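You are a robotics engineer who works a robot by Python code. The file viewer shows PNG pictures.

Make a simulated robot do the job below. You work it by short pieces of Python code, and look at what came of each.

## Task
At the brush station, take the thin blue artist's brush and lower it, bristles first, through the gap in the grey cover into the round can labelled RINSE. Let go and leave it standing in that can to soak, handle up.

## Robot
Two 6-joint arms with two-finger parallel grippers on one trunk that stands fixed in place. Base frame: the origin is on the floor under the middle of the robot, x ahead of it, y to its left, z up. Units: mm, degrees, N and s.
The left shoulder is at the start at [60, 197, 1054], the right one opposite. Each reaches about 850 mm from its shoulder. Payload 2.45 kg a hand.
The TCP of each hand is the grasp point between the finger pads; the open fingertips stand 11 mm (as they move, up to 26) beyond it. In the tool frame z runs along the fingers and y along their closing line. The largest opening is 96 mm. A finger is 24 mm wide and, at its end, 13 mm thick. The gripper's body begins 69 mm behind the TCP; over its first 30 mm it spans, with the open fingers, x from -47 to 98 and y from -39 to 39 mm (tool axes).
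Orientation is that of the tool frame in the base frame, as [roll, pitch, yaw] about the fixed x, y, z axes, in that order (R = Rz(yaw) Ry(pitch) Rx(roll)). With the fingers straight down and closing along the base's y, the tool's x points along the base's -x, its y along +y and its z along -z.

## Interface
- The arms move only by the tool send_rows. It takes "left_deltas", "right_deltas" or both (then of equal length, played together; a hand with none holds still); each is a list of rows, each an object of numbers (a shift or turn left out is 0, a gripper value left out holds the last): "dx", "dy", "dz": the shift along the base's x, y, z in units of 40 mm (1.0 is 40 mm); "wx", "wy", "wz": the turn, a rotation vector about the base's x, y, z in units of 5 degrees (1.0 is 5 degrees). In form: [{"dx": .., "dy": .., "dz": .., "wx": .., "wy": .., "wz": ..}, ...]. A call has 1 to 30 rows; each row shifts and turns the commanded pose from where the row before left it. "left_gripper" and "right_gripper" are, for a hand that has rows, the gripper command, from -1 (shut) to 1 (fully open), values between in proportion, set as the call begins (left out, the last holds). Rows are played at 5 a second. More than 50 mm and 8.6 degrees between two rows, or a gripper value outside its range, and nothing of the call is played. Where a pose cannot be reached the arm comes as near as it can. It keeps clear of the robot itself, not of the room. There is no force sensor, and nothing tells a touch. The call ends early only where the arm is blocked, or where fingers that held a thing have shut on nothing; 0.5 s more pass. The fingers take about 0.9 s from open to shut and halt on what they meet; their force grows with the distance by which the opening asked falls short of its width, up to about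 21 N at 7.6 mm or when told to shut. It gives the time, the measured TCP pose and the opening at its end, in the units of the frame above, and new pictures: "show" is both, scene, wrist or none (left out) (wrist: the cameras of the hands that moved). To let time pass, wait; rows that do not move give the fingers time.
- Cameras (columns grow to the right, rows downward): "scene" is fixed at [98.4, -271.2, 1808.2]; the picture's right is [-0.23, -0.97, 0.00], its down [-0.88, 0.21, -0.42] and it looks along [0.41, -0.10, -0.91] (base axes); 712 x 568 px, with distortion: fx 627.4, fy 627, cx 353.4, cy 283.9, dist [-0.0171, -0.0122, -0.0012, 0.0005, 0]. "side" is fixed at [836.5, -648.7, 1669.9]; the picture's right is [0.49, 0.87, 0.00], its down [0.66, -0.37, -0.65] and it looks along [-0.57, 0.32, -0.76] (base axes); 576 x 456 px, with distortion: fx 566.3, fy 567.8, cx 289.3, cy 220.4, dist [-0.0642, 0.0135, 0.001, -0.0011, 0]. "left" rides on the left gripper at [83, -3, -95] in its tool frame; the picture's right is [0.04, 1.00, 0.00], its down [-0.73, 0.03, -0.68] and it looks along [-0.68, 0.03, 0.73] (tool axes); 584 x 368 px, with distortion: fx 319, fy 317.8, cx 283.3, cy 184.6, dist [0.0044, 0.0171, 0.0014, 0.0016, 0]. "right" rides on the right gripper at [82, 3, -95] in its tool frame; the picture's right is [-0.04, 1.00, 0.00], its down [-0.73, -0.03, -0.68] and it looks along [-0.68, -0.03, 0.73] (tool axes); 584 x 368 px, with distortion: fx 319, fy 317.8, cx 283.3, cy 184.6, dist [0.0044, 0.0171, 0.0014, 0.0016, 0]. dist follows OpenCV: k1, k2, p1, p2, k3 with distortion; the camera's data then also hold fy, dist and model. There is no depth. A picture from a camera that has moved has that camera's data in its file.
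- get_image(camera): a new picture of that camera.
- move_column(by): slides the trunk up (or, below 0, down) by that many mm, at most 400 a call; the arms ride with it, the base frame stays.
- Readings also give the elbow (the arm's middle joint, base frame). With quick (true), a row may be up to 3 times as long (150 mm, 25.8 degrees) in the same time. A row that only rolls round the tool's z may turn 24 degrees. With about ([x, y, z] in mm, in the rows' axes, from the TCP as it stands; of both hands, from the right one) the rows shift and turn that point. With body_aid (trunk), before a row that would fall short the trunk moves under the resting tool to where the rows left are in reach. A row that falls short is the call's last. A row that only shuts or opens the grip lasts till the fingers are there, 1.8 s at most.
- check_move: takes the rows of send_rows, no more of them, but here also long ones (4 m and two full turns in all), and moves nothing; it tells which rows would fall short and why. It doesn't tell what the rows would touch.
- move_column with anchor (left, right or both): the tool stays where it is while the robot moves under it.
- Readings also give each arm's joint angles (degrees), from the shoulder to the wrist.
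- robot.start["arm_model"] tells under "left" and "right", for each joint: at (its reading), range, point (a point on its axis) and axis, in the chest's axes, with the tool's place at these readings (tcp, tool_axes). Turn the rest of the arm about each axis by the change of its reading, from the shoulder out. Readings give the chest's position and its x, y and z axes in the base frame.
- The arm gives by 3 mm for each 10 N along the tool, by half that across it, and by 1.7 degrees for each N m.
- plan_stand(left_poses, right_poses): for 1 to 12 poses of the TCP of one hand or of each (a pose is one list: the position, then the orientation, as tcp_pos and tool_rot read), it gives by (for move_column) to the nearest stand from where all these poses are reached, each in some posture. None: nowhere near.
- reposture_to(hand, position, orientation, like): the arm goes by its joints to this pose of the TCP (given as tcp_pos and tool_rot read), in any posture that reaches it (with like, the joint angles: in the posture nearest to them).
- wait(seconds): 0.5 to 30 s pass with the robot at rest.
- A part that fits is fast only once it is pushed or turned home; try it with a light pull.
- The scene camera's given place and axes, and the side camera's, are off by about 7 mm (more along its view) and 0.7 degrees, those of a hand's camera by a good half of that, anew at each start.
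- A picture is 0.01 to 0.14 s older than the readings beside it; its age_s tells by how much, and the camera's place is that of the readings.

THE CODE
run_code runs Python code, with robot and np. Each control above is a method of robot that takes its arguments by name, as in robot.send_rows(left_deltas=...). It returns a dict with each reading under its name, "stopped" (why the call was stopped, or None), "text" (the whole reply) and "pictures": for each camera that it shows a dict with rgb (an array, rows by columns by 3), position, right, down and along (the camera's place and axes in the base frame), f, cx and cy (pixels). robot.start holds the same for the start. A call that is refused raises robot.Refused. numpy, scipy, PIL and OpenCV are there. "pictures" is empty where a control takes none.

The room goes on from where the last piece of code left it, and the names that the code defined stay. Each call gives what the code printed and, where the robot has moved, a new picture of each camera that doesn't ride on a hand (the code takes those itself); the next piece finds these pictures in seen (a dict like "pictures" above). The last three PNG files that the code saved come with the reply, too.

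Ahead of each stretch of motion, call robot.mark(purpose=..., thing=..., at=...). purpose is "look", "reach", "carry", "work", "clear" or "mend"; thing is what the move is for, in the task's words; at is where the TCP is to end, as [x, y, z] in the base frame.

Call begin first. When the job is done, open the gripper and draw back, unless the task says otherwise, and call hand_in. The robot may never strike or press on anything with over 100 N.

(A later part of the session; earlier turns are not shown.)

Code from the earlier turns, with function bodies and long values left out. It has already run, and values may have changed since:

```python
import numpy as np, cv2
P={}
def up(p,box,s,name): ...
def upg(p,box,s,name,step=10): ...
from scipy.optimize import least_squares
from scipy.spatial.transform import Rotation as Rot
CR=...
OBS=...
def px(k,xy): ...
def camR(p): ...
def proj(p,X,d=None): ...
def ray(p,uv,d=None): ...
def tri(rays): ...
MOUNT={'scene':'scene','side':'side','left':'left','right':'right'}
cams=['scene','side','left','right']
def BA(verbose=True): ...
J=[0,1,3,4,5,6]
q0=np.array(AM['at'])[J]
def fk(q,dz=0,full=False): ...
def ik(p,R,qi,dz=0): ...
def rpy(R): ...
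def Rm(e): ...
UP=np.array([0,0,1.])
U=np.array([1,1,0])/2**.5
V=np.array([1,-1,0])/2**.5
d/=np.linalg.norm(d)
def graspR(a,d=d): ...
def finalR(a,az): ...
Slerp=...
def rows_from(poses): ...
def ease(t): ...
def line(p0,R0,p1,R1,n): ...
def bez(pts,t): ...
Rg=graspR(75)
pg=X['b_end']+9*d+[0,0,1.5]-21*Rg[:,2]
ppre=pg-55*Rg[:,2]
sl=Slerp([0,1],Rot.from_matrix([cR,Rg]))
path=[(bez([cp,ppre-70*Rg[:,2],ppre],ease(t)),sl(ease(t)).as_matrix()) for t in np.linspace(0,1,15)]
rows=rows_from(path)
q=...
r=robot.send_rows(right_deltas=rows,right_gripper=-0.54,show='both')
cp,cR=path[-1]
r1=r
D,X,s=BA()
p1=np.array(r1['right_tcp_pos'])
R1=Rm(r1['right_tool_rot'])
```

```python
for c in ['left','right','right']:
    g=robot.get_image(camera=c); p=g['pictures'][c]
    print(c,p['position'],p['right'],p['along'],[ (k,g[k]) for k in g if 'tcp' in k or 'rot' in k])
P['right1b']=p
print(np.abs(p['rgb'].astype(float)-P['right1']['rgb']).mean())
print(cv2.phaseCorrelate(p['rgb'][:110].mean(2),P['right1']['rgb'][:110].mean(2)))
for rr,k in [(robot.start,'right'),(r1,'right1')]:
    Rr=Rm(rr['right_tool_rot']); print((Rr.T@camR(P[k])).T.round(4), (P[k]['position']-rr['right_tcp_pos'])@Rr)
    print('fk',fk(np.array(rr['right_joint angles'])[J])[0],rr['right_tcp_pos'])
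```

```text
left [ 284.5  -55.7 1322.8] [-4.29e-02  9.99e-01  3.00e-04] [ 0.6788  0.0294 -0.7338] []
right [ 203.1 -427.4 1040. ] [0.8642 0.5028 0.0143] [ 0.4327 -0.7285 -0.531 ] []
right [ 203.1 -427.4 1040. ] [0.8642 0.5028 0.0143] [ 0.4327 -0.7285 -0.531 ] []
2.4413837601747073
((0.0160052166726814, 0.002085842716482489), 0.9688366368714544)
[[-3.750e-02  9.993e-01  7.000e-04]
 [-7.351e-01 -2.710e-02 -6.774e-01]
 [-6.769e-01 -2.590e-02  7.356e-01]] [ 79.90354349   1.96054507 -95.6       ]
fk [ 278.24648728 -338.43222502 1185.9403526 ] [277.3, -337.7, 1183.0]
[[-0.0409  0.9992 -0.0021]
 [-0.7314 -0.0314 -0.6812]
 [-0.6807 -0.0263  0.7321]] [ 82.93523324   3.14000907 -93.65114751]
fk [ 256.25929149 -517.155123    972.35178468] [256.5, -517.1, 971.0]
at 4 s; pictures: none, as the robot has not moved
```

```python
CR.update({'D4':('side',130,170,9),'R6':('right',130,120,4)})
Mp=np.array([82,3,-95.]); MR=np.array([[-0.039,0.9992,-0.001],[-0.733,-0.029,-0.6795],[-0.679,-0.026,0.7338]]).T
u_,_,vt_=np.linalg.svd(MR); MR=u_@vt_
VIEWS={'right':robot.start,'right1':r1}
# finger corner observations: (view, crop, xy, sx, sy, L key)
FO=[('right','R6',(163,92),1,-1),('right','R6',(224,262),-1,-1),('right','R6',(1113,59),1,1),('right','R6',(1068,241),-1,1),
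    ('right1','R4',(444,424),1,-1),('right1','R4',(474,718),-1,-1),('right1','R4',(796,412),1,1),('right1','R4',(786,706),-1,1),
    ('right1','D4',(439,628),1,-1),('right1','D4',(360,694),-1,-1)]
LEVEL=[['holeL','holeR'],['tL1','tL2','tR1','tR2'],['rcLF','rcRF','ccRF','ccLF','ccRB','ccLB'],['cLF','cLB','cRF','cRB'],['gLF','gLB','gRF','gRB','oLF','oRF']]
TOBS={}  # points riding with the tool: name -> list of (view,crop,xy)
def mkcam(p,t,R): 
    q=dict(p); q.update(position=t,right=R[:,0],down=R[:,1],along=R[:,2]); return q
def rv(v): return Rot.from_rotvec(np.radians(v)).as_matrix()
def lg(R): return np.degrees(Rot.from_matrix(R).as_rotvec())
def BA2(verbose=True,T0={}):
    names=list(OBS); vs=list(VIEWS); tn=list(TOBS)
    X0=np.array([X[n] if n in X else tri([ray(P[px(k,v)[0]],px(k,v)[1]) for k,v in OBS[n].items()]) for n in names])
    sig={'scene':[4,4,7,.4,.4,.4],'side':[4,4,7,.4,.4,.4],'left':[2.5,2.5,4,.3,.3,.3],'right':[2.2,2.2,4,.25,.25,.25]}
    nv=len(vs)
    def unpack(z):
        D={c:z[6*i:6*i+6] for i,c in enumerate(cams)}; CAM={};TP={}
        for c in cams[:3]:
            R=camR(P[c]); CAM[c]=mkcam(P[c],P[c]['position']+R@D[c][:3],R@rv(D[c][3:]))
        mp=Mp+MR@D['right'][:3]; mR=MR@rv(D['right'][3:])
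        for i,v in enumerate(vs):
            e=z[24+6*i:30+6*i]; t=np.array(VIEWS[v]['right_tcp_pos'])+e[:3]; R=rv(e[3:])@Rm(VIEWS[v]['right_tool_rot'])
            TP[v]=(t,R,e); CAM[v]=mkcam(P[v],t+R@mp,R@mR)
        o=24+6*nv
        return D,CAM,TP,z[o:o+4],dict(zip(names,z[o+4:o+4+3*len(names)].reshape(-1,3))),dict(zip(tn,z[o+4+3*len(names):].reshape(-1,3))),(mp,mR)
    def fres(CAM,TP,F):
        r=[]
        for v,k,xy,sx,sy in FO:
            w=VIEWS[v]['right_grip_width']; L=F[0] if w>90 else F[1]
            t,R,_=TP[v]; c,uv=px(k,xy); r.append(proj(CAM[c],t+R@np.array([sx*F[2],sy*(w/2+F[3]),L]))-uv)
        return r
    def res(z):
        D,CAM,TP,F,XX,TT,_=unpack(z); r=[]
        byc={}
        for n in names:
            for k,v in OBS[n].items():
                c,uv=px(k,v); byc.setdefault(c,[]).append((XX[n],uv))
        for n in tn:
            for v,k,xy in TOBS[n]:
                c,uv=px(k,xy); byc.setdefault(c,[]).append((TP[v][0]+TP[v][1]@TT[n],uv))
        for c,l in byc.items():
            r.append(((proj(CAM[c],np.array([a for a,b in l]))-np.array([b for a,b in l]))/0.3).ravel())
        for c in cams: r.append(D[c]/np.array(sig[c]))
        for v in vs:
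            t,R,e=TP[v]; r.append(e/np.array([1,1,1,.2,.2,.2]))
            r.append((t+R@Mp-P[v]['position'])/1.2); r.append(lg(R@MR@camR(P[v]).T)/.2)
        r+= [a/0.7 for a in fres(CAM,TP,F)]
        r.append((F-[11,25.5,12,0])/np.array([.5,.7,.5,.5]))
        for g in LEVEL:
            zz=np.array([XX[n][2] for n in g]); r.append((zz-zz.mean())/0.3)
        return np.concatenate(r)
    s=least_squares(res,np.r_[np.zeros(24+6*nv),11,25.5,12,0,X0.ravel(),np.array([T0[n] for n in tn]).ravel()],loss='soft_l1',f_scale=2)
    D,CAM,TP,F,XX,TT,mount=unpack(s.x)
    if verbose:
        for c in cams: print(c,D[c].round(2))
        for v in vs: print(v,TP[v][0].round(1),TP[v][2].round(2))
        print('F',F.round(2),np.round(fres(CAM,TP,F),1).tolist())
        for n in names:
            print(n,XX[n].round(1),'uv',round(XX[n]@U,1),round(XX[n]@V,1),[round(float(np.linalg.norm(proj(CAM[px(k,v)[0]],XX[n])-px(k,v)[1])),1) for k,v in OBS[n].items()])
        for n in tn: print(n,TT[n].round(1),[round(float(np.linalg.norm(proj(CAM[px(k,xy)[0]],TP[v][0]+TP[v][1]@TT[n])-px(k,xy)[1])),1) for v,k,xy in TOBS[n]])
    return CAM,TP,F,XX,TT,mount
CAM,TP,F,X,TT,mount=BA2()
def onz(k,xy,z):
    c,uv=px(k,xy); t,v=ray(CAM[c],uv); return t+v*(z-t[2])/v[2]
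zp=X['holeR'][2]
d=X['b_fb']-X['b_end']; print('slope',np.degrees(np.arcsin(d[2]/np.linalg.norm(d)))); d[2]=0; d/=np.linalg.norm(d); nl=np.cross(UP,d); print(d)
for xy in [(100,408),(300,368),(540,317),(610,310),(635,330),(700,520)]:
    w=onz('R4',xy,zp); print(xy,w.round(1),'u,v',round(w@U,1),round(w@V,1),'s,n',round((w-X['b_end'])@d,1),round((w-X['b_end'])@nl,1))
```

```text
scene [-5.63  1.88  6.69 -0.22 -0.04 -0.11]
side [ 2.14  1.62  5.33 -0.35  0.18  0.23]
left [-3.18 -0.73 -4.14  0.1  -0.16  0.18]
right [-2.36 -1.14 -4.34  0.21  0.01 -0.01]
right [ 278.3 -338.6 1184.2] [ 0.99 -0.93  1.21 -0.12  0.05  0.08]
right1 [ 256.4 -516.4  969.4] [-0.08  0.74 -1.62  0.12 -0.13 -0.02]
F [10.71 25.85 11.98  0.1 ] [[0.7, -0.1], [-0.2, 0.2], [0.4, 0.3], [-0.3, -0.7], [-0.2, -0.1], [-0.5, 0.1], [-0.2, -0.2], [0.0, 0.5], [0.3, -0.0], [0.1, 0.2]]
holeL [ 649.4 -184.5  896.4] uv 328.8 589.7 [0.1, 0.2, 0.3, 0.2]
holeR [ 249.9 -582.5  896.5] uv -235.2 588.6 [0.2, 0.3, 0.1]
cLF [ 635.6 -275.8  933.8] uv 254.4 644.4 [0.1, 0.2, 0.3]
cLB [ 670.7 -311.2  933.7] uv 254.2 694.3 [0.3, 0.1, 0.1]
cRF [ 551.9 -358.9  933.8] uv 136.5 644.0 [0.1, 0.2, 0.3, 0.3]
cRB [ 587.3 -394.6  933.7] uv 136.3 694.3 [0.1, 0.2, 0.2, 0.1]
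rcLF [ 709.7 -393.   941. ] uv 224.0 779.7 [0.3, 0.1, 0.4]
rcRF [ 669.3 -433.8  941. ] uv 166.5 780.0 [0.1, 0.0, 0.1, 0.2]
hset [ 494.6 -287.9  905.4] uv 146.2 553.3 [0.1, 0.0, 0.2, 0.1]
tL1 [ 607.3 -227.2  850.6] uv 268.8 590.1 [0.1, 0.1, 0.0]
tL2 [ 625.8 -245.7  850.6] uv 268.8 616.3 [0.1, 0.1, 0.0]
tR1 [ 294.3 -539.1  850.6] uv -173.1 589.3 [0.1, 0.1, 0.1]
tR2 [ 313.1 -557.3  850.6] uv -172.7 615.4 [0.2, 0.3, 0.1]
wF [ 382.6 -603.3  935. ] uv -156.1 697.1 [0.2, 0.1, 0.1]
wB [ 395.9 -616.7  934.7] uv -156.1 716.0 [0.2, 0.1, 0.2]
wFo [ 308.7 -553.9  955.9] uv -173.4 610.0 [0.1, 0.1, 0.0]
wFi [ 319.5 -542.8  955.5] uv -157.9 609.7 [0.4, 0.2, 0.2]
wBo [ 356.3 -601.6  956.1] uv -173.4 677.3 [0.1, 0.1, 0.1]
wBi [ 367.4 -590.3  955.8] uv -157.6 677.2 [0.1, 0.0, 0.1]
ccRF [ 460.1 -641.9  941. ] uv -128.5 779.2 [0.3, 0.2, 0.5, 0.5]
ccLF [ 501.2 -601.1  941. ] uv -70.6 779.5 [0.1, 0.1, 0.3, 0.2]
ccRB [ 512.3 -694.   941.1] uv -128.5 852.9 [0.3, 0.1, 0.3]
ccLB [ 553.3 -653.6  941.1] uv -70.9 853.4 [0.2, 0.1, 0.3, 0.2]
b_fh [ 345.9 -664.   904.1] uv -225.0 714.1 [0.4, 0.8, 0.5, 0.6]
b_fb [ 362.3 -690.2  904.2] uv -231.9 744.2 [0.5, 0.2, 0.3, 0.3]
b_tip [ 377.4 -714.3  901.9] uv -238.2 772.0 [0.3, 0.0, 0.3]
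b_end [ 257.7 -524.8  898.9] uv -188.9 553.3 [0.1, 0.2, 0.1]
knob [ 298.4 -581.7  945.6] uv -200.3 622.3 [0.3, 0.3, 0.1]
gLF [ 581.4 -284.9  930.4] uv 209.6 612.5 [0.2, 0.2, 0.4]
gLB [ 645.  -348.   930.4] uv 210.0 702.2 [0.4, 0.1, 0.4]
gRF [ 561.1 -304.4  930.1] uv 181.5 612.0 [0.5, 0.1, 0.4, 0.3]
gRB [ 624.4 -368.1  930.3] uv 181.2 701.7 [0.2, 0.1]
oLF [ 616.7 -249.1  930.3] uv 260.0 612.2 [0.6, 0.4, 0.1]
oRF [ 525.8 -339.9  930.3] uv 131.4 612.2 [0.1, 0.4, 0.2, 0.4]
brkB [ 388.9 -638.4  954.4] uv -176.4 726.4 [0.1, 0.7, 0.3]
slope 1.5527618224116166
[ 0.53436902 -0.84525129  0.        ]
(100, 408) [ 237.1 -573.2  896.5] u,v -237.7 573.0 s,n 30.0 -43.3
(300, 368) [ 250.8 -559.8  896.5] u,v -218.5 573.2 s,n 26.0 -24.6
(540, 317) [ 266.4 -544.1  896.5] u,v -196.4 573.1 s,n 21.0 -3.0
(610, 310) [ 271.2 -540.4  896.5] u,v -190.3 573.9 s,n 20.5 3.1
(635, 330) [ 274.3 -541.4  896.5] u,v -188.8 576.8 s,n 22.9 5.2
(700, 520) [ 292.7 -559.5  896.5] u,v -188.6 602.6 s,n 48.1 11.1
at 4 s; pictures: none, as the robot has not moved
```

```python
Rg=graspR(75,d)
corner=X['b_end']+19*d; corner[2]=zp-1
pg=corner-Rg@np.array([-12,0,26.])
t1,Rt1,_=TP['right1']
print(pg,pg-t1,lg(Rg@Rt1.T))
robot.mark(purpose='reach',thing="thin blue artist's brush",at=[float(v) for v in pg.round(1)])
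r2=robot.send_rows(right_deltas=rows_from(line(t1,Rt1,pg,Rg,6)),show='both')
print(r2['text'])
for c in ['right','scene','side']:
    P[c+'2']=r2['pictures'][c] if c in r2['pictures'] else robot.get_image(camera=c)['pictures'][c]
print(P['right2']['position'])
upg(P['right2'],(0,0,584,368),2,'a.png',step=20)
upg(P['right2'],(180,90,380,290),6,'b.png')
upg(P['side2'],(130,200,230,330),9,'c.png')
```

```text
[ 258.02867835 -525.32470208  917.5072772 ] [  1.60594955  -8.96329025 -51.86831004] [-0.17022582  0.21276713 -0.10175356]
t: 5.5
left_tcp_pos: [367.9, -53.5, 1227.3]
left_tool_rot: [-179.9, -0.1, -180.0]
left_grip_width: 95.9
left_joint angles: [-50.4, 29.2, 0.0, 65.6, -12.8, 100.5, 49.9]
left_elbow: [182.7, 149.7, 1363.3]
right_tcp_pos: [258.7, -526.8, 919.3]
right_tool_rot: [-179.8, 14.7, 122.5]
right_grip_width: 22.0
right_joint angles: [54.5, 2.9, 0.0, 128.2, -34.8, 20.7, 31.3]
right_elbow: [90.7, -349.5, 1350.4]
right joints allow a turn about the tool's z of: [140.0, -200.0]
trunk travel left (down, up): [-529.0, 61.0]
chest position: [0.4, -0.0, 1053.2]
chest axes: [[1.0, 0.0, -0.0002], [0.0, 1.0, 0.0], [0.0002, 0.0, 1.0]]
[ 206.8 -436.6  988.9]
at 5 s; pictures: scene, side, a.png, b.png, c.png
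```

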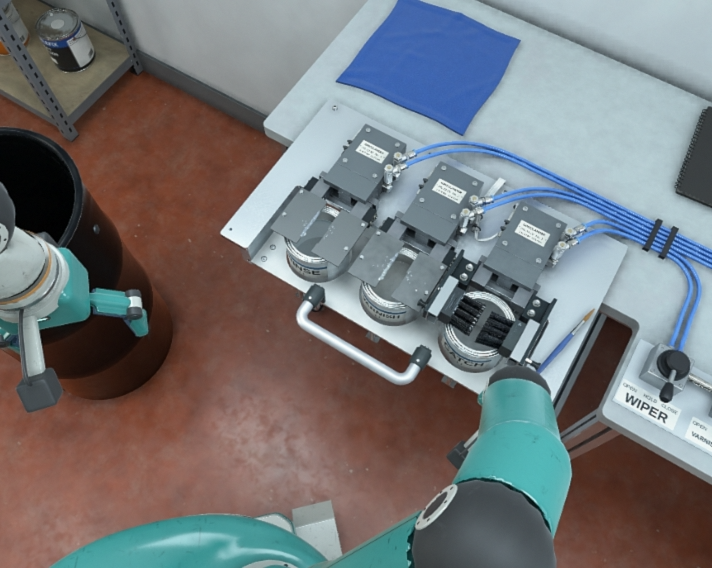

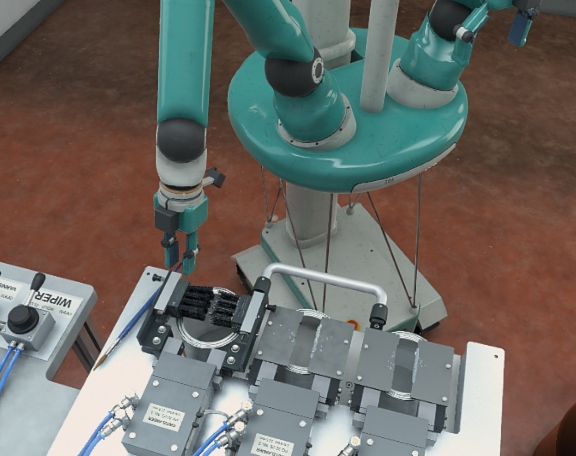

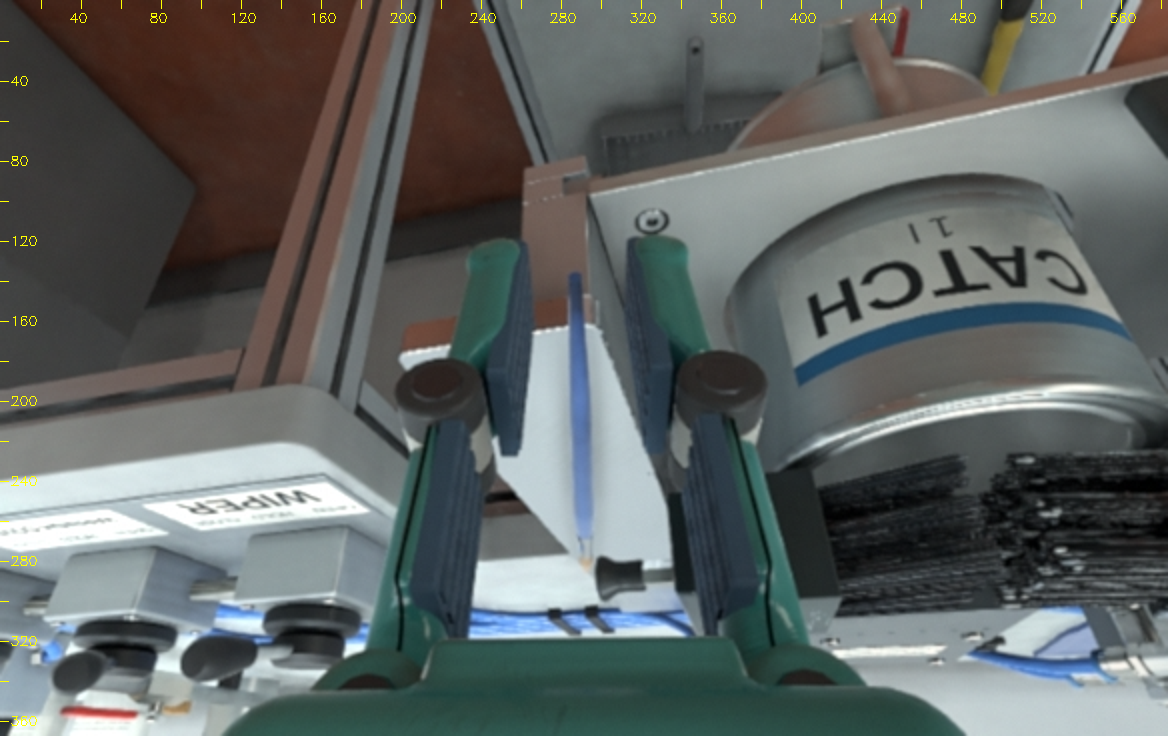

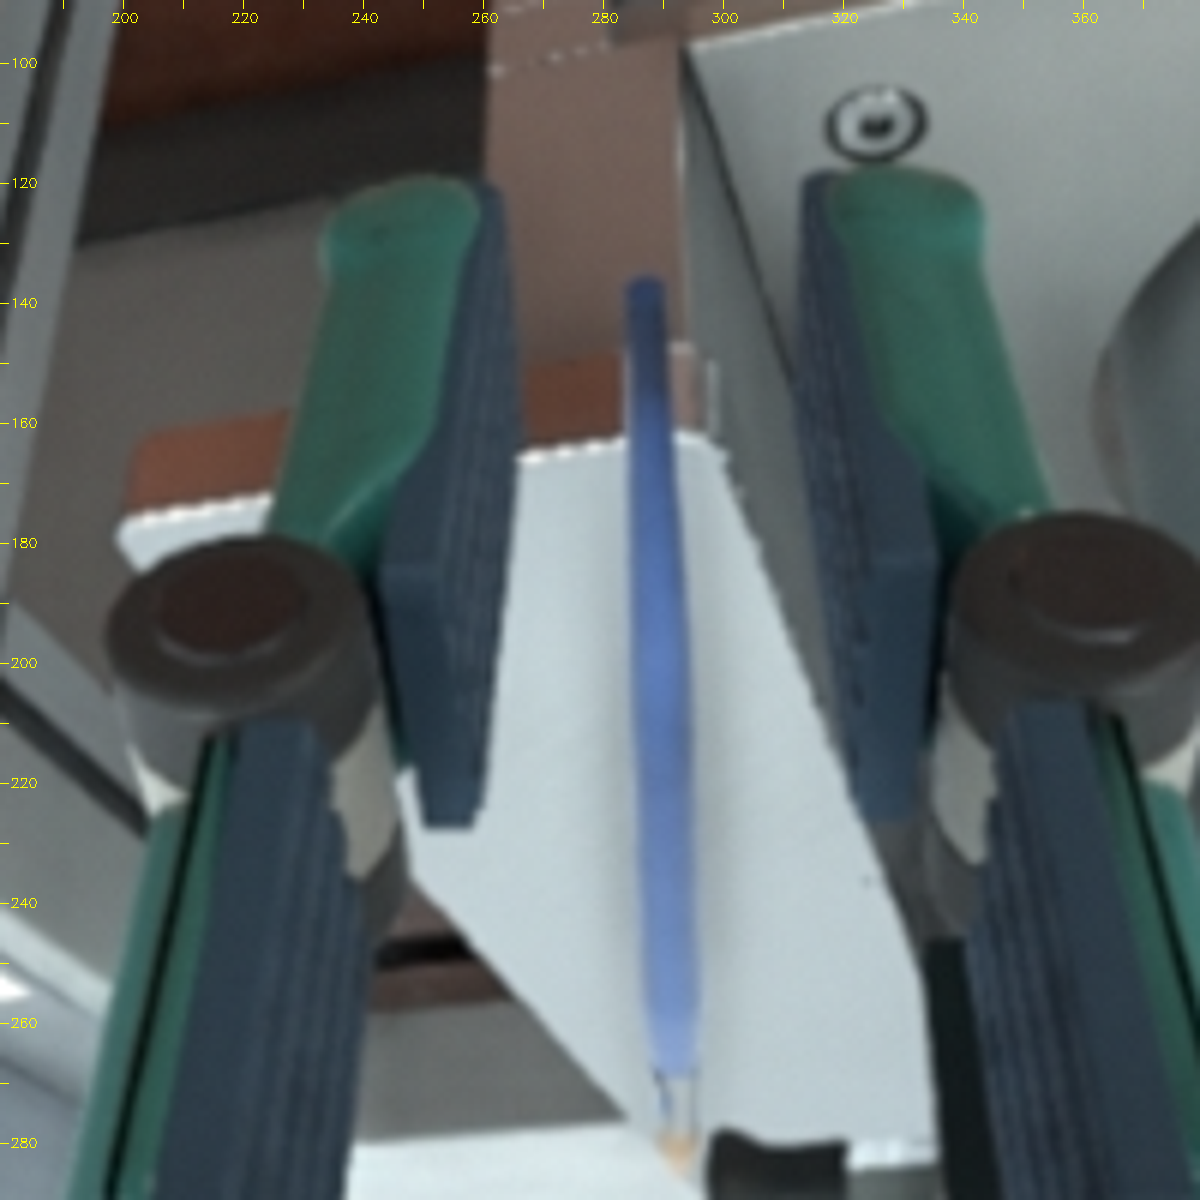

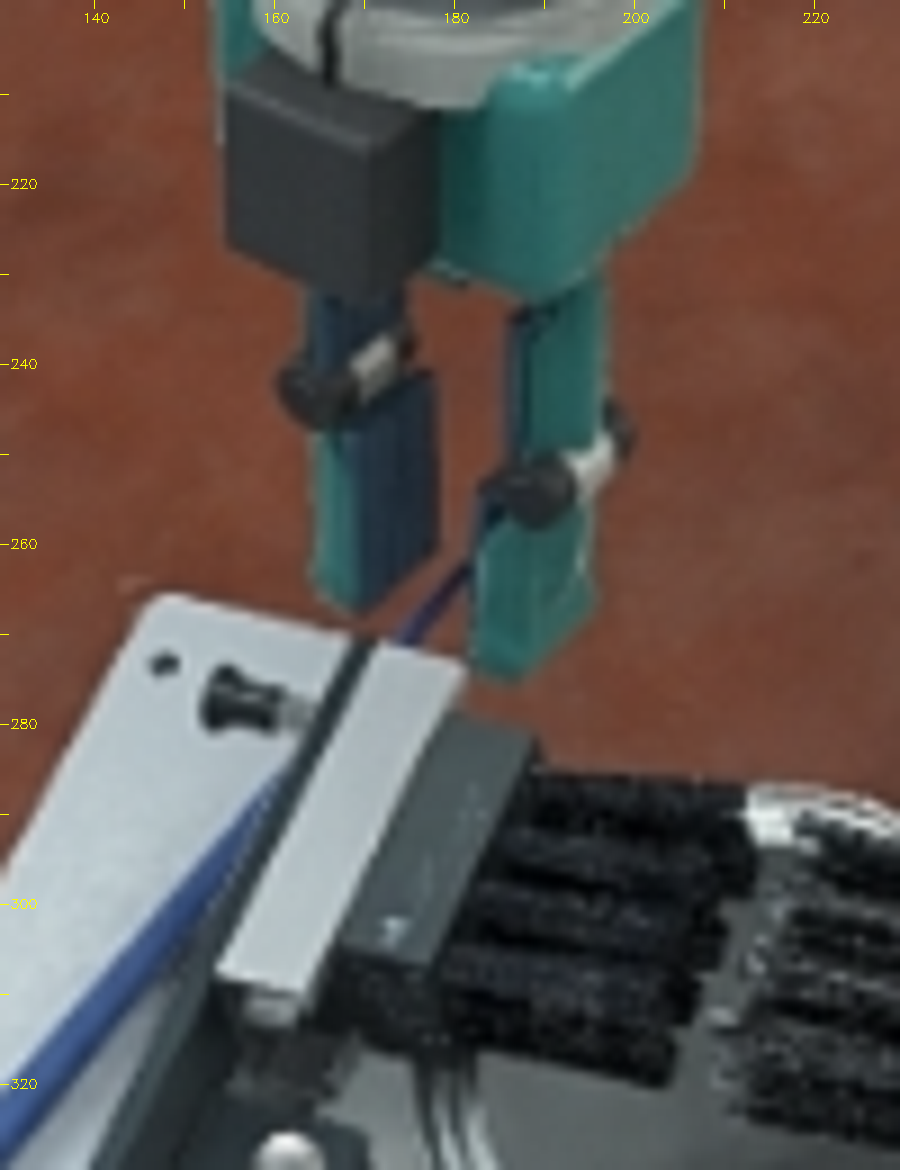

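```python
CR.update({'R7':('right2',180,90,6),'R8':('right2',0,0,2),'D5':('side',130,200,9)})
VIEWS['right2']=r2
for n,v in dict(tR1=(877,124),b_end=(645,290),b_fh=(676,1072),b_fb=(679,1138)).items(): OBS[n]['R7']=v
for n,v in dict(ccRF=(828,643),ccLF=(973,637),ccLB=(936,661),knob=(598,579)).items(): OBS[n]['R8']=v
FO+= [('right2','D5',(440,552),1,-1),('right2','D5',(362,617),-1,-1)]
CAM,TP,F,X,TT,mount=BA2(False)
t2,Rt2,e=TP['right2']; print(t2,e,F)
for n in ['b_end','b_fh','b_tip','holeR']: print(n,X[n].round(1),((X[n]-t2)@Rt2).round(1))
zp=X['holeR'][2]; w=onz('R4',(540,317),zp); print('edge',((w-t2)@Rt2).round(1), ((onz('R7',(620,437),zp)-t2)@Rt2).round(1))
```

```text
[ 259.08725534 -525.93022677  918.73748806] [ 0.38725534  0.86977323 -0.56251194 -0.05874794 -0.22091343 -0.04920372] [10.71578228 25.81446396 11.99050018  0.10971566]
b_end [ 257.8 -525.   898.6] [ 6.6 -0.6 19.1]
b_fh [ 346.  -664.5  903.8] [-154.2   -0.8   56.4]
b_tip [ 377.6 -714.9  901.6] [-211.1   -1.2   73.8]
holeR [ 249.9 -582.9  896.2] [-36.  -38.3  32.9]
edge [-13.1  -3.7  26.8] [-13.1  -3.2  26.8]
at 5 s; pictures: none, as the robot has not moved
```

```python
r3=robot.send_rows(right_deltas=[{}],right_gripper=-1,show='wrist')
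print(r3['text'])
P['right3']=r3['pictures']['right']
upg(P['right3'],(0,0,584,368),2,'a.png',step=20)
P['side3']=robot.get_image(camera='side')['pictures']['side']
upg(P['side3'],(70,210,230,390),7,'c.png')
```

```text
t: 6.2
left_tcp_pos: [368.0, -53.6, 1227.2]
left_tool_rot: [-179.9, -0.1, -180.0]
left_grip_width: 95.9
left_joint angles: [-50.4, 29.3, 0.0, 65.6, -12.8, 100.5, 49.9]
left_elbow: [182.7, 149.9, 1361.6]
right_tcp_pos: [258.4, -526.6, 919.0]
right_tool_rot: [-179.7, 14.7, 122.5]
right_grip_width: 4.1
right_joint angles: [54.5, 2.9, 0.0, 128.2, -35.0, 20.7, 31.5]
right_elbow: [90.7, -349.5, 1350.4]
right joints allow a turn about the tool's z of: [140.0, -200.0]
trunk travel left (down, up): [-529.0, 61.0]
chest position: [0.4, -0.0, 1053.2]
chest axes: [[1.0, 0.0, -0.0003], [0.0, 1.0, 0.0], [0.0003, 0.0, 1.0]]
at 6 s; pictures: scene, side, a.png, c.png
```

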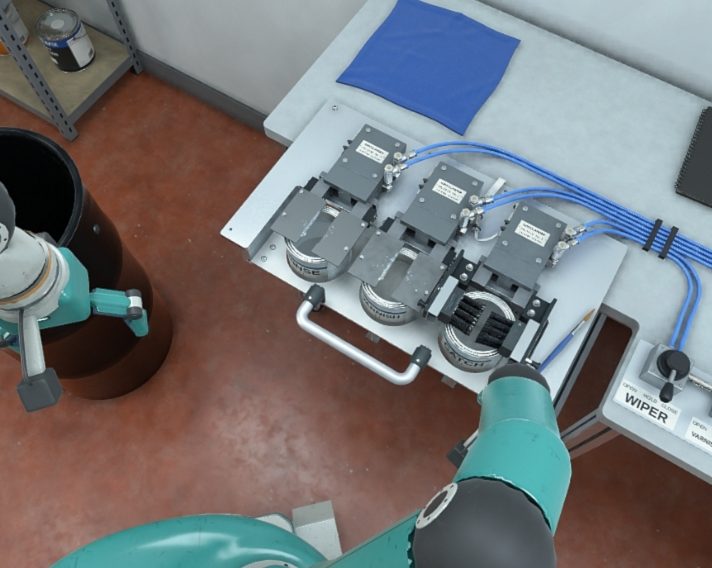

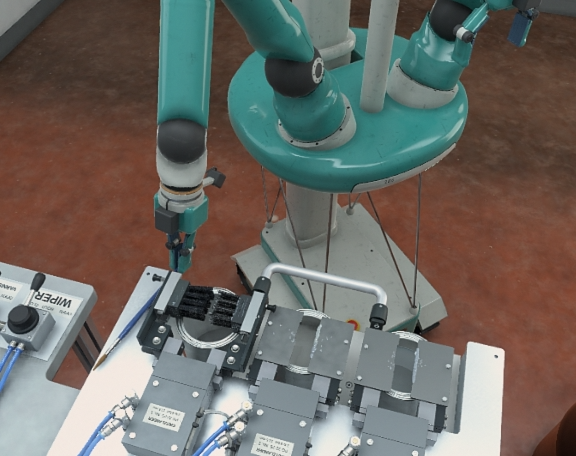

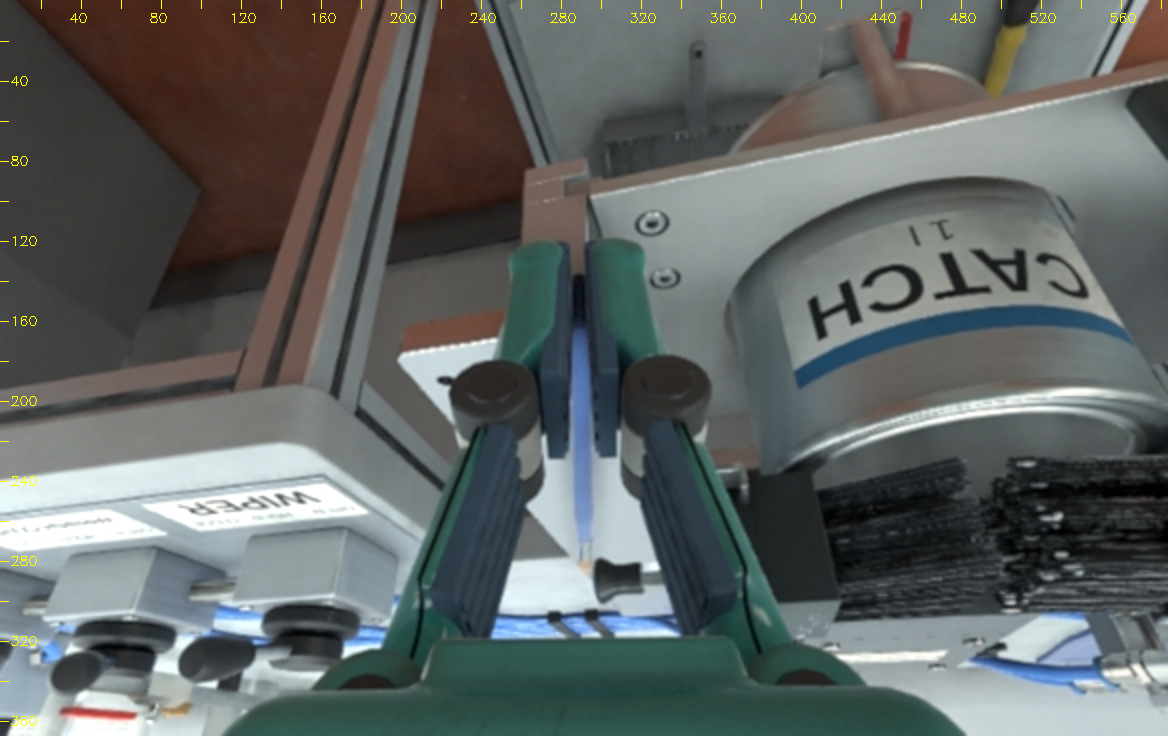

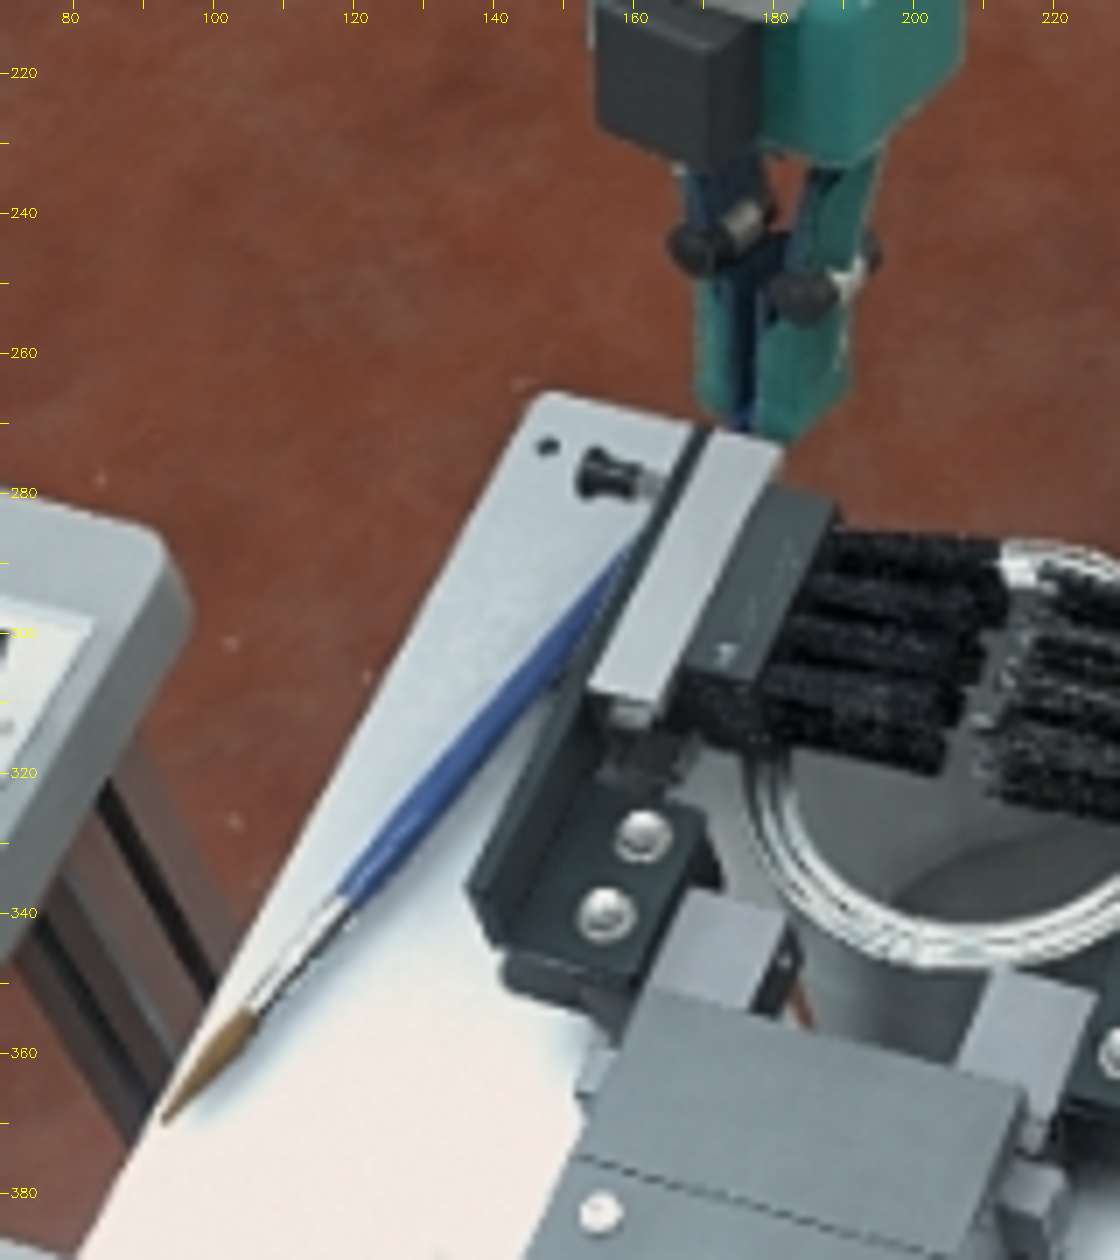

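```python
def circfit(obs,x0):
    def res(z):
        r=[]
        for k,xy in obs:
            w=onz(k,xy,z[2]); r.append(np.hypot(w@U-z[0],w@V-z[1])-z[3])
        return np.r_[r,(z[0]-195.5)*0.5]
    s=least_squares(res,x0); return s.x.round(1),s.fun.round(1)
rim_in=[('D2',(490,337)),('D2',(550,345)),('D2',(615,367)),('D2',(430,692)),('D2',(490,712)),('D2',(560,718)),('S2',(760,503)),('S2',(800,517)),('S2',(838,541)),('S2',(560,752)),('S2',(620,795)),('S2',(700,817)),('R2',(640,474)),('R2',(700,494)),('R2',(745,540)),('R2',(450,677)),('R2',(505,695))]
print('rim inner',circfit(rim_in,[195,657,922,42]))
floor=[('D2',(460,522)),('D2',(520,537)),('D2',(572,568)),('S2',(580,738)),('S2',(640,695)),('S2',(730,680))]
print('floor',circfit(floor,[195,657,853,48]))
liq=[('D2',(475,395)),('D2',(540,403)),('D2',(598,427)),('S2',(730,560)),('S2',(810,570)),('R2',(560,604)),('R2',(640,602)),('R2',(710,575))]
print('liquid',circfit(liq,[195,657,900,48]))
outb=[('S2',(540,925)),('S2',(630,982)),('S2',(730,1000)),('S2',(830,985)),('S2',(900,940)),('R2',(400,315)),('R2',(480,259)),('R2',(570,243)),('R2',(760,325)),('L3',(610,184)),('L3',(720,222)),('L3',(810,310))]
print('outer bottom',circfit(outb,[195,657,851,50]))
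for n in ['gLF','gLB','gRF','gRB','tL1']: print(n,round(X[n]@U,1),round(X[n]@V,1),round(X[n][2],1))
def enh(p,box,s,name,lo=50,hi=170):
    q=dict(p); q['rgb']=np.clip((p['rgb'].astype(float)-lo)*255/(hi-lo),0,255).astype(np.uint8); upg(q,box,s,name)
enh(P['scene1'],(270,190,370,290),12,'a.png')
enh(P['side1'],(360,320,460,420),12,'b.png')
```

```text
rim inner (array([195.5, 649.8, 916.5,  42.5]), array([ 0. , -0.3,  0.6,  0.6, -0.1, -0.1, -0.4, -0.7, -1. ,  0.3, -1. ,
       -0.8,  0.5,  0.9, -0.1,  2.1, -0.3, -0. ]))
floor (array([196.1, 649.8, 802.5,  57.3]), array([ 0. ,  0.4, -0.5, -0.1,  1. , -0.7,  0.3]))
liquid (array([197.5, 648.9, 874.4,  51.2]), array([-0.2,  0. , -0.3, -1. ,  1. , -1.2,  0.8,  1. ,  1. ]))
outer bottom (array([194.4, 648.7, 852.4,  56.9]), array([ 0.9, -0.5, -0.6,  1.1,  1.1, -1.2,  0.3, -0.1, -1.3, -0.7,  0.8,
        0.2, -0.5]))
gLF 209.9 612.9 930.0
gLB 210.3 702.7 930.1
gRF 181.7 612.4 929.7
gRB 181.5 702.2 929.9
tL1 269.2 590.4 850.2
at 6 s; pictures: a.png, b.png
```

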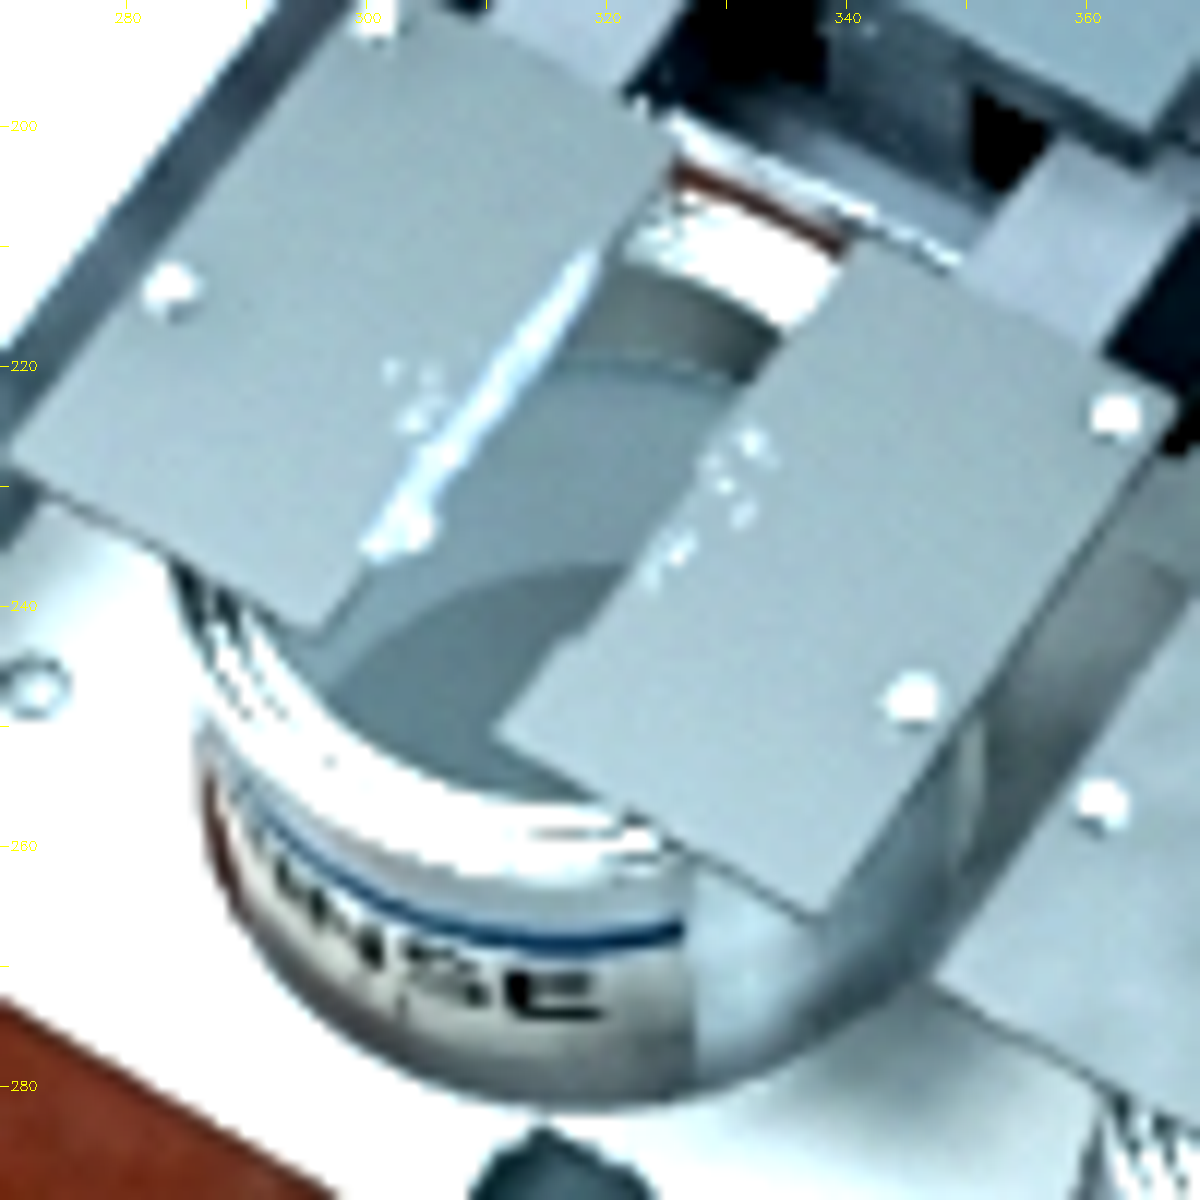

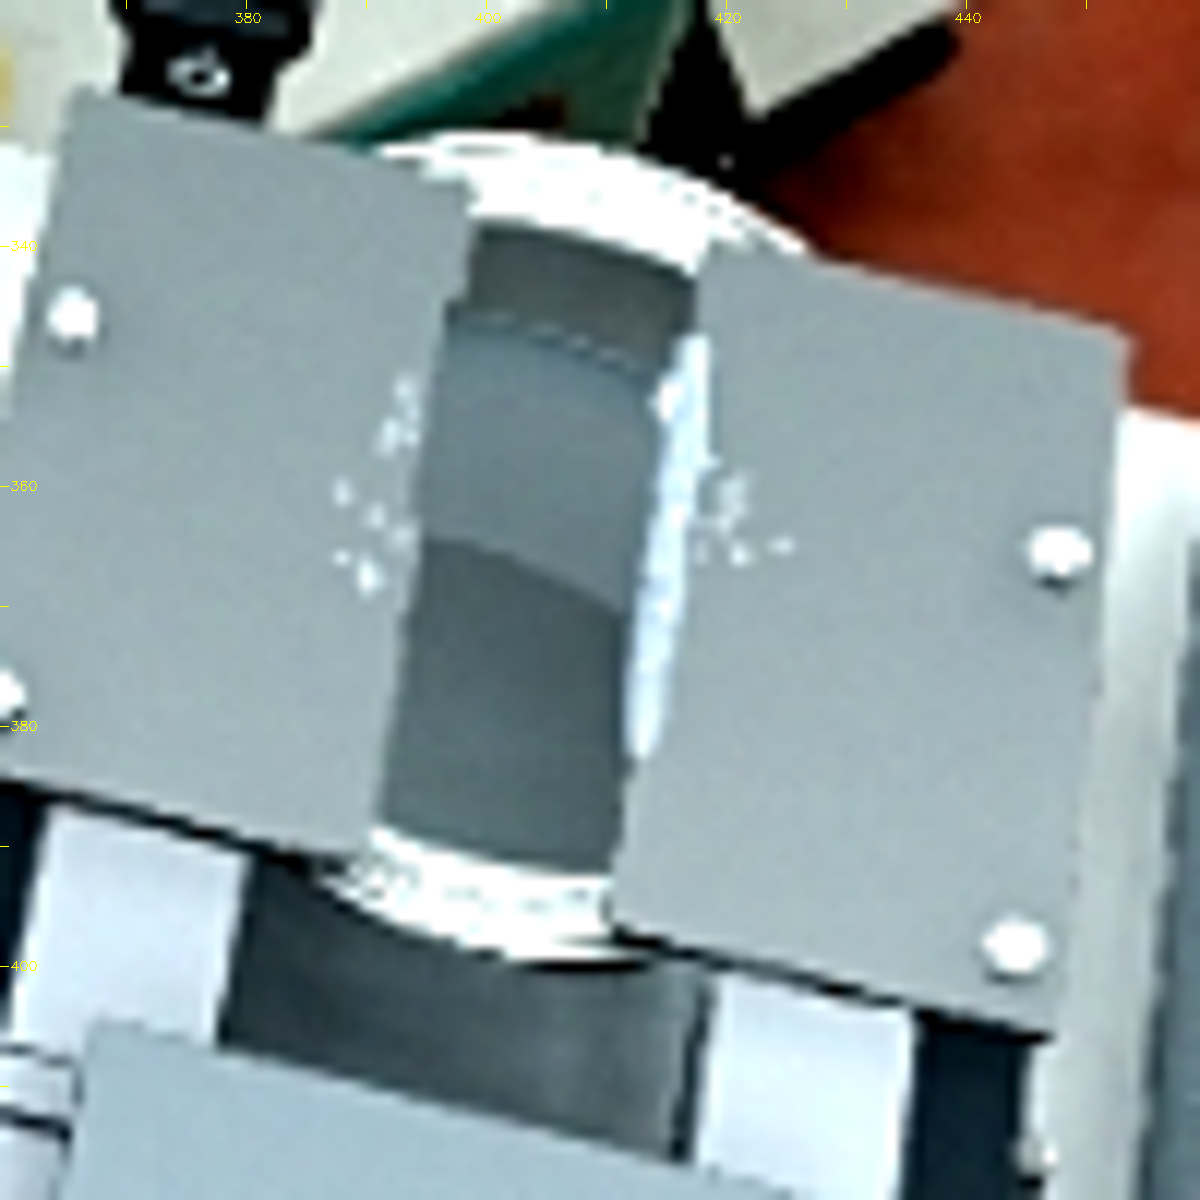

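```python
def uvz(u,v,z): return u*U+v*V+z*UP
tipT=np.array([-211.1,-1.0,73.8]); endT=np.array([6.6,0,19.1])
def poseFor(tip,axis_up,az,tipT,endT):
    a=(endT-tipT)/np.linalg.norm(endT-tipT); b=np.array([0,0,1.]); b=b-a*(a@b); b/=np.linalg.norm(b)
    A=axis_up/np.linalg.norm(axis_up); B=np.array([np.cos(np.radians(az)),np.sin(np.radians(az)),0]); B=B-A*(A@B); B/=np.linalg.norm(B)
    R=np.c_[A,B,np.cross(A,B)]@np.c_[a,b,np.cross(a,b)].T
    return tip-R@tipT,R
lean=uvz(201,685,920)-uvz(195.5,664,805)
pf,Rf=poseFor(uvz(195.5,664,805),lean,45,tipT,endT); print(pf,rpy(Rf))
cp,cR=t2.copy(),Rt2.copy()
pl=cp-12*U+90*UP
path=[(bez([cp,cp-12*U+22*UP,cp-16*U+50*UP,pl],ease(t)),cR) for t in np.linspace(0,1,8)]
for p,_ in path: print(round((p-cp)@U,1),round(p[2]-cp[2],1))
robot.mark(purpose='carry',thing="thin blue artist's brush",at=[float(v) for v in pf.round(1)])
r4=robot.send_rows(right_deltas=rows_from(path),show='both'); cp=pl
print(r4['text'])
for c in ['right','scene','side']:
    P[c+'4']=r4['pictures'][c] if c in r4['pictures'] else robot.get_image(camera=c)['pictures'][c]
upg(P['right4'],(0,0,584,368),2,'a.png',step=20)
upg(P['side4'],(50,190,210,370),7,'c.png')
```

```text
[ 629.34049121 -366.49926853 1024.78268334] [-148.33996505  -70.48813354   14.91053054]
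0.0 0.0
-1.9 3.7
-6.2 13.8
-10.5 29.1
-13.0 48.0
-13.4 67.6
-12.6 83.5
-12.0 90.0
t: 8.0
left_tcp_pos: [368.0, -53.5, 1227.2]
left_tool_rot: [-179.9, -0.1, -180.0]
left_grip_width: 95.9
left_joint angles: [-50.4, 29.3, 0.0, 65.6, -12.8, 100.6, 49.9]
left_elbow: [182.7, 149.9, 1361.6]
right_tcp_pos: [250.9, -535.9, 1008.2]
right_tool_rot: [-179.7, 14.7, 122.5]
right_grip_width: 4.1
right_joint angles: [53.3, -7.7, 0.0, 120.4, -20.4, 37.6, 15.7]
right_elbow: [52.7, -305.2, 1376.0]
right joints allow a turn about the tool's z of: [150.0, -190.0]
trunk travel left (down, up): [-529.0, 61.0]
chest position: [0.5, 0.1, 1053.2]
chest axes: [[1.0, 0.0, -0.0003], [0.0, 1.0, -0.0001], [0.0003, 0.0001, 1.0]]
at 8 s; pictures: scene, side, a.png, c.png
```

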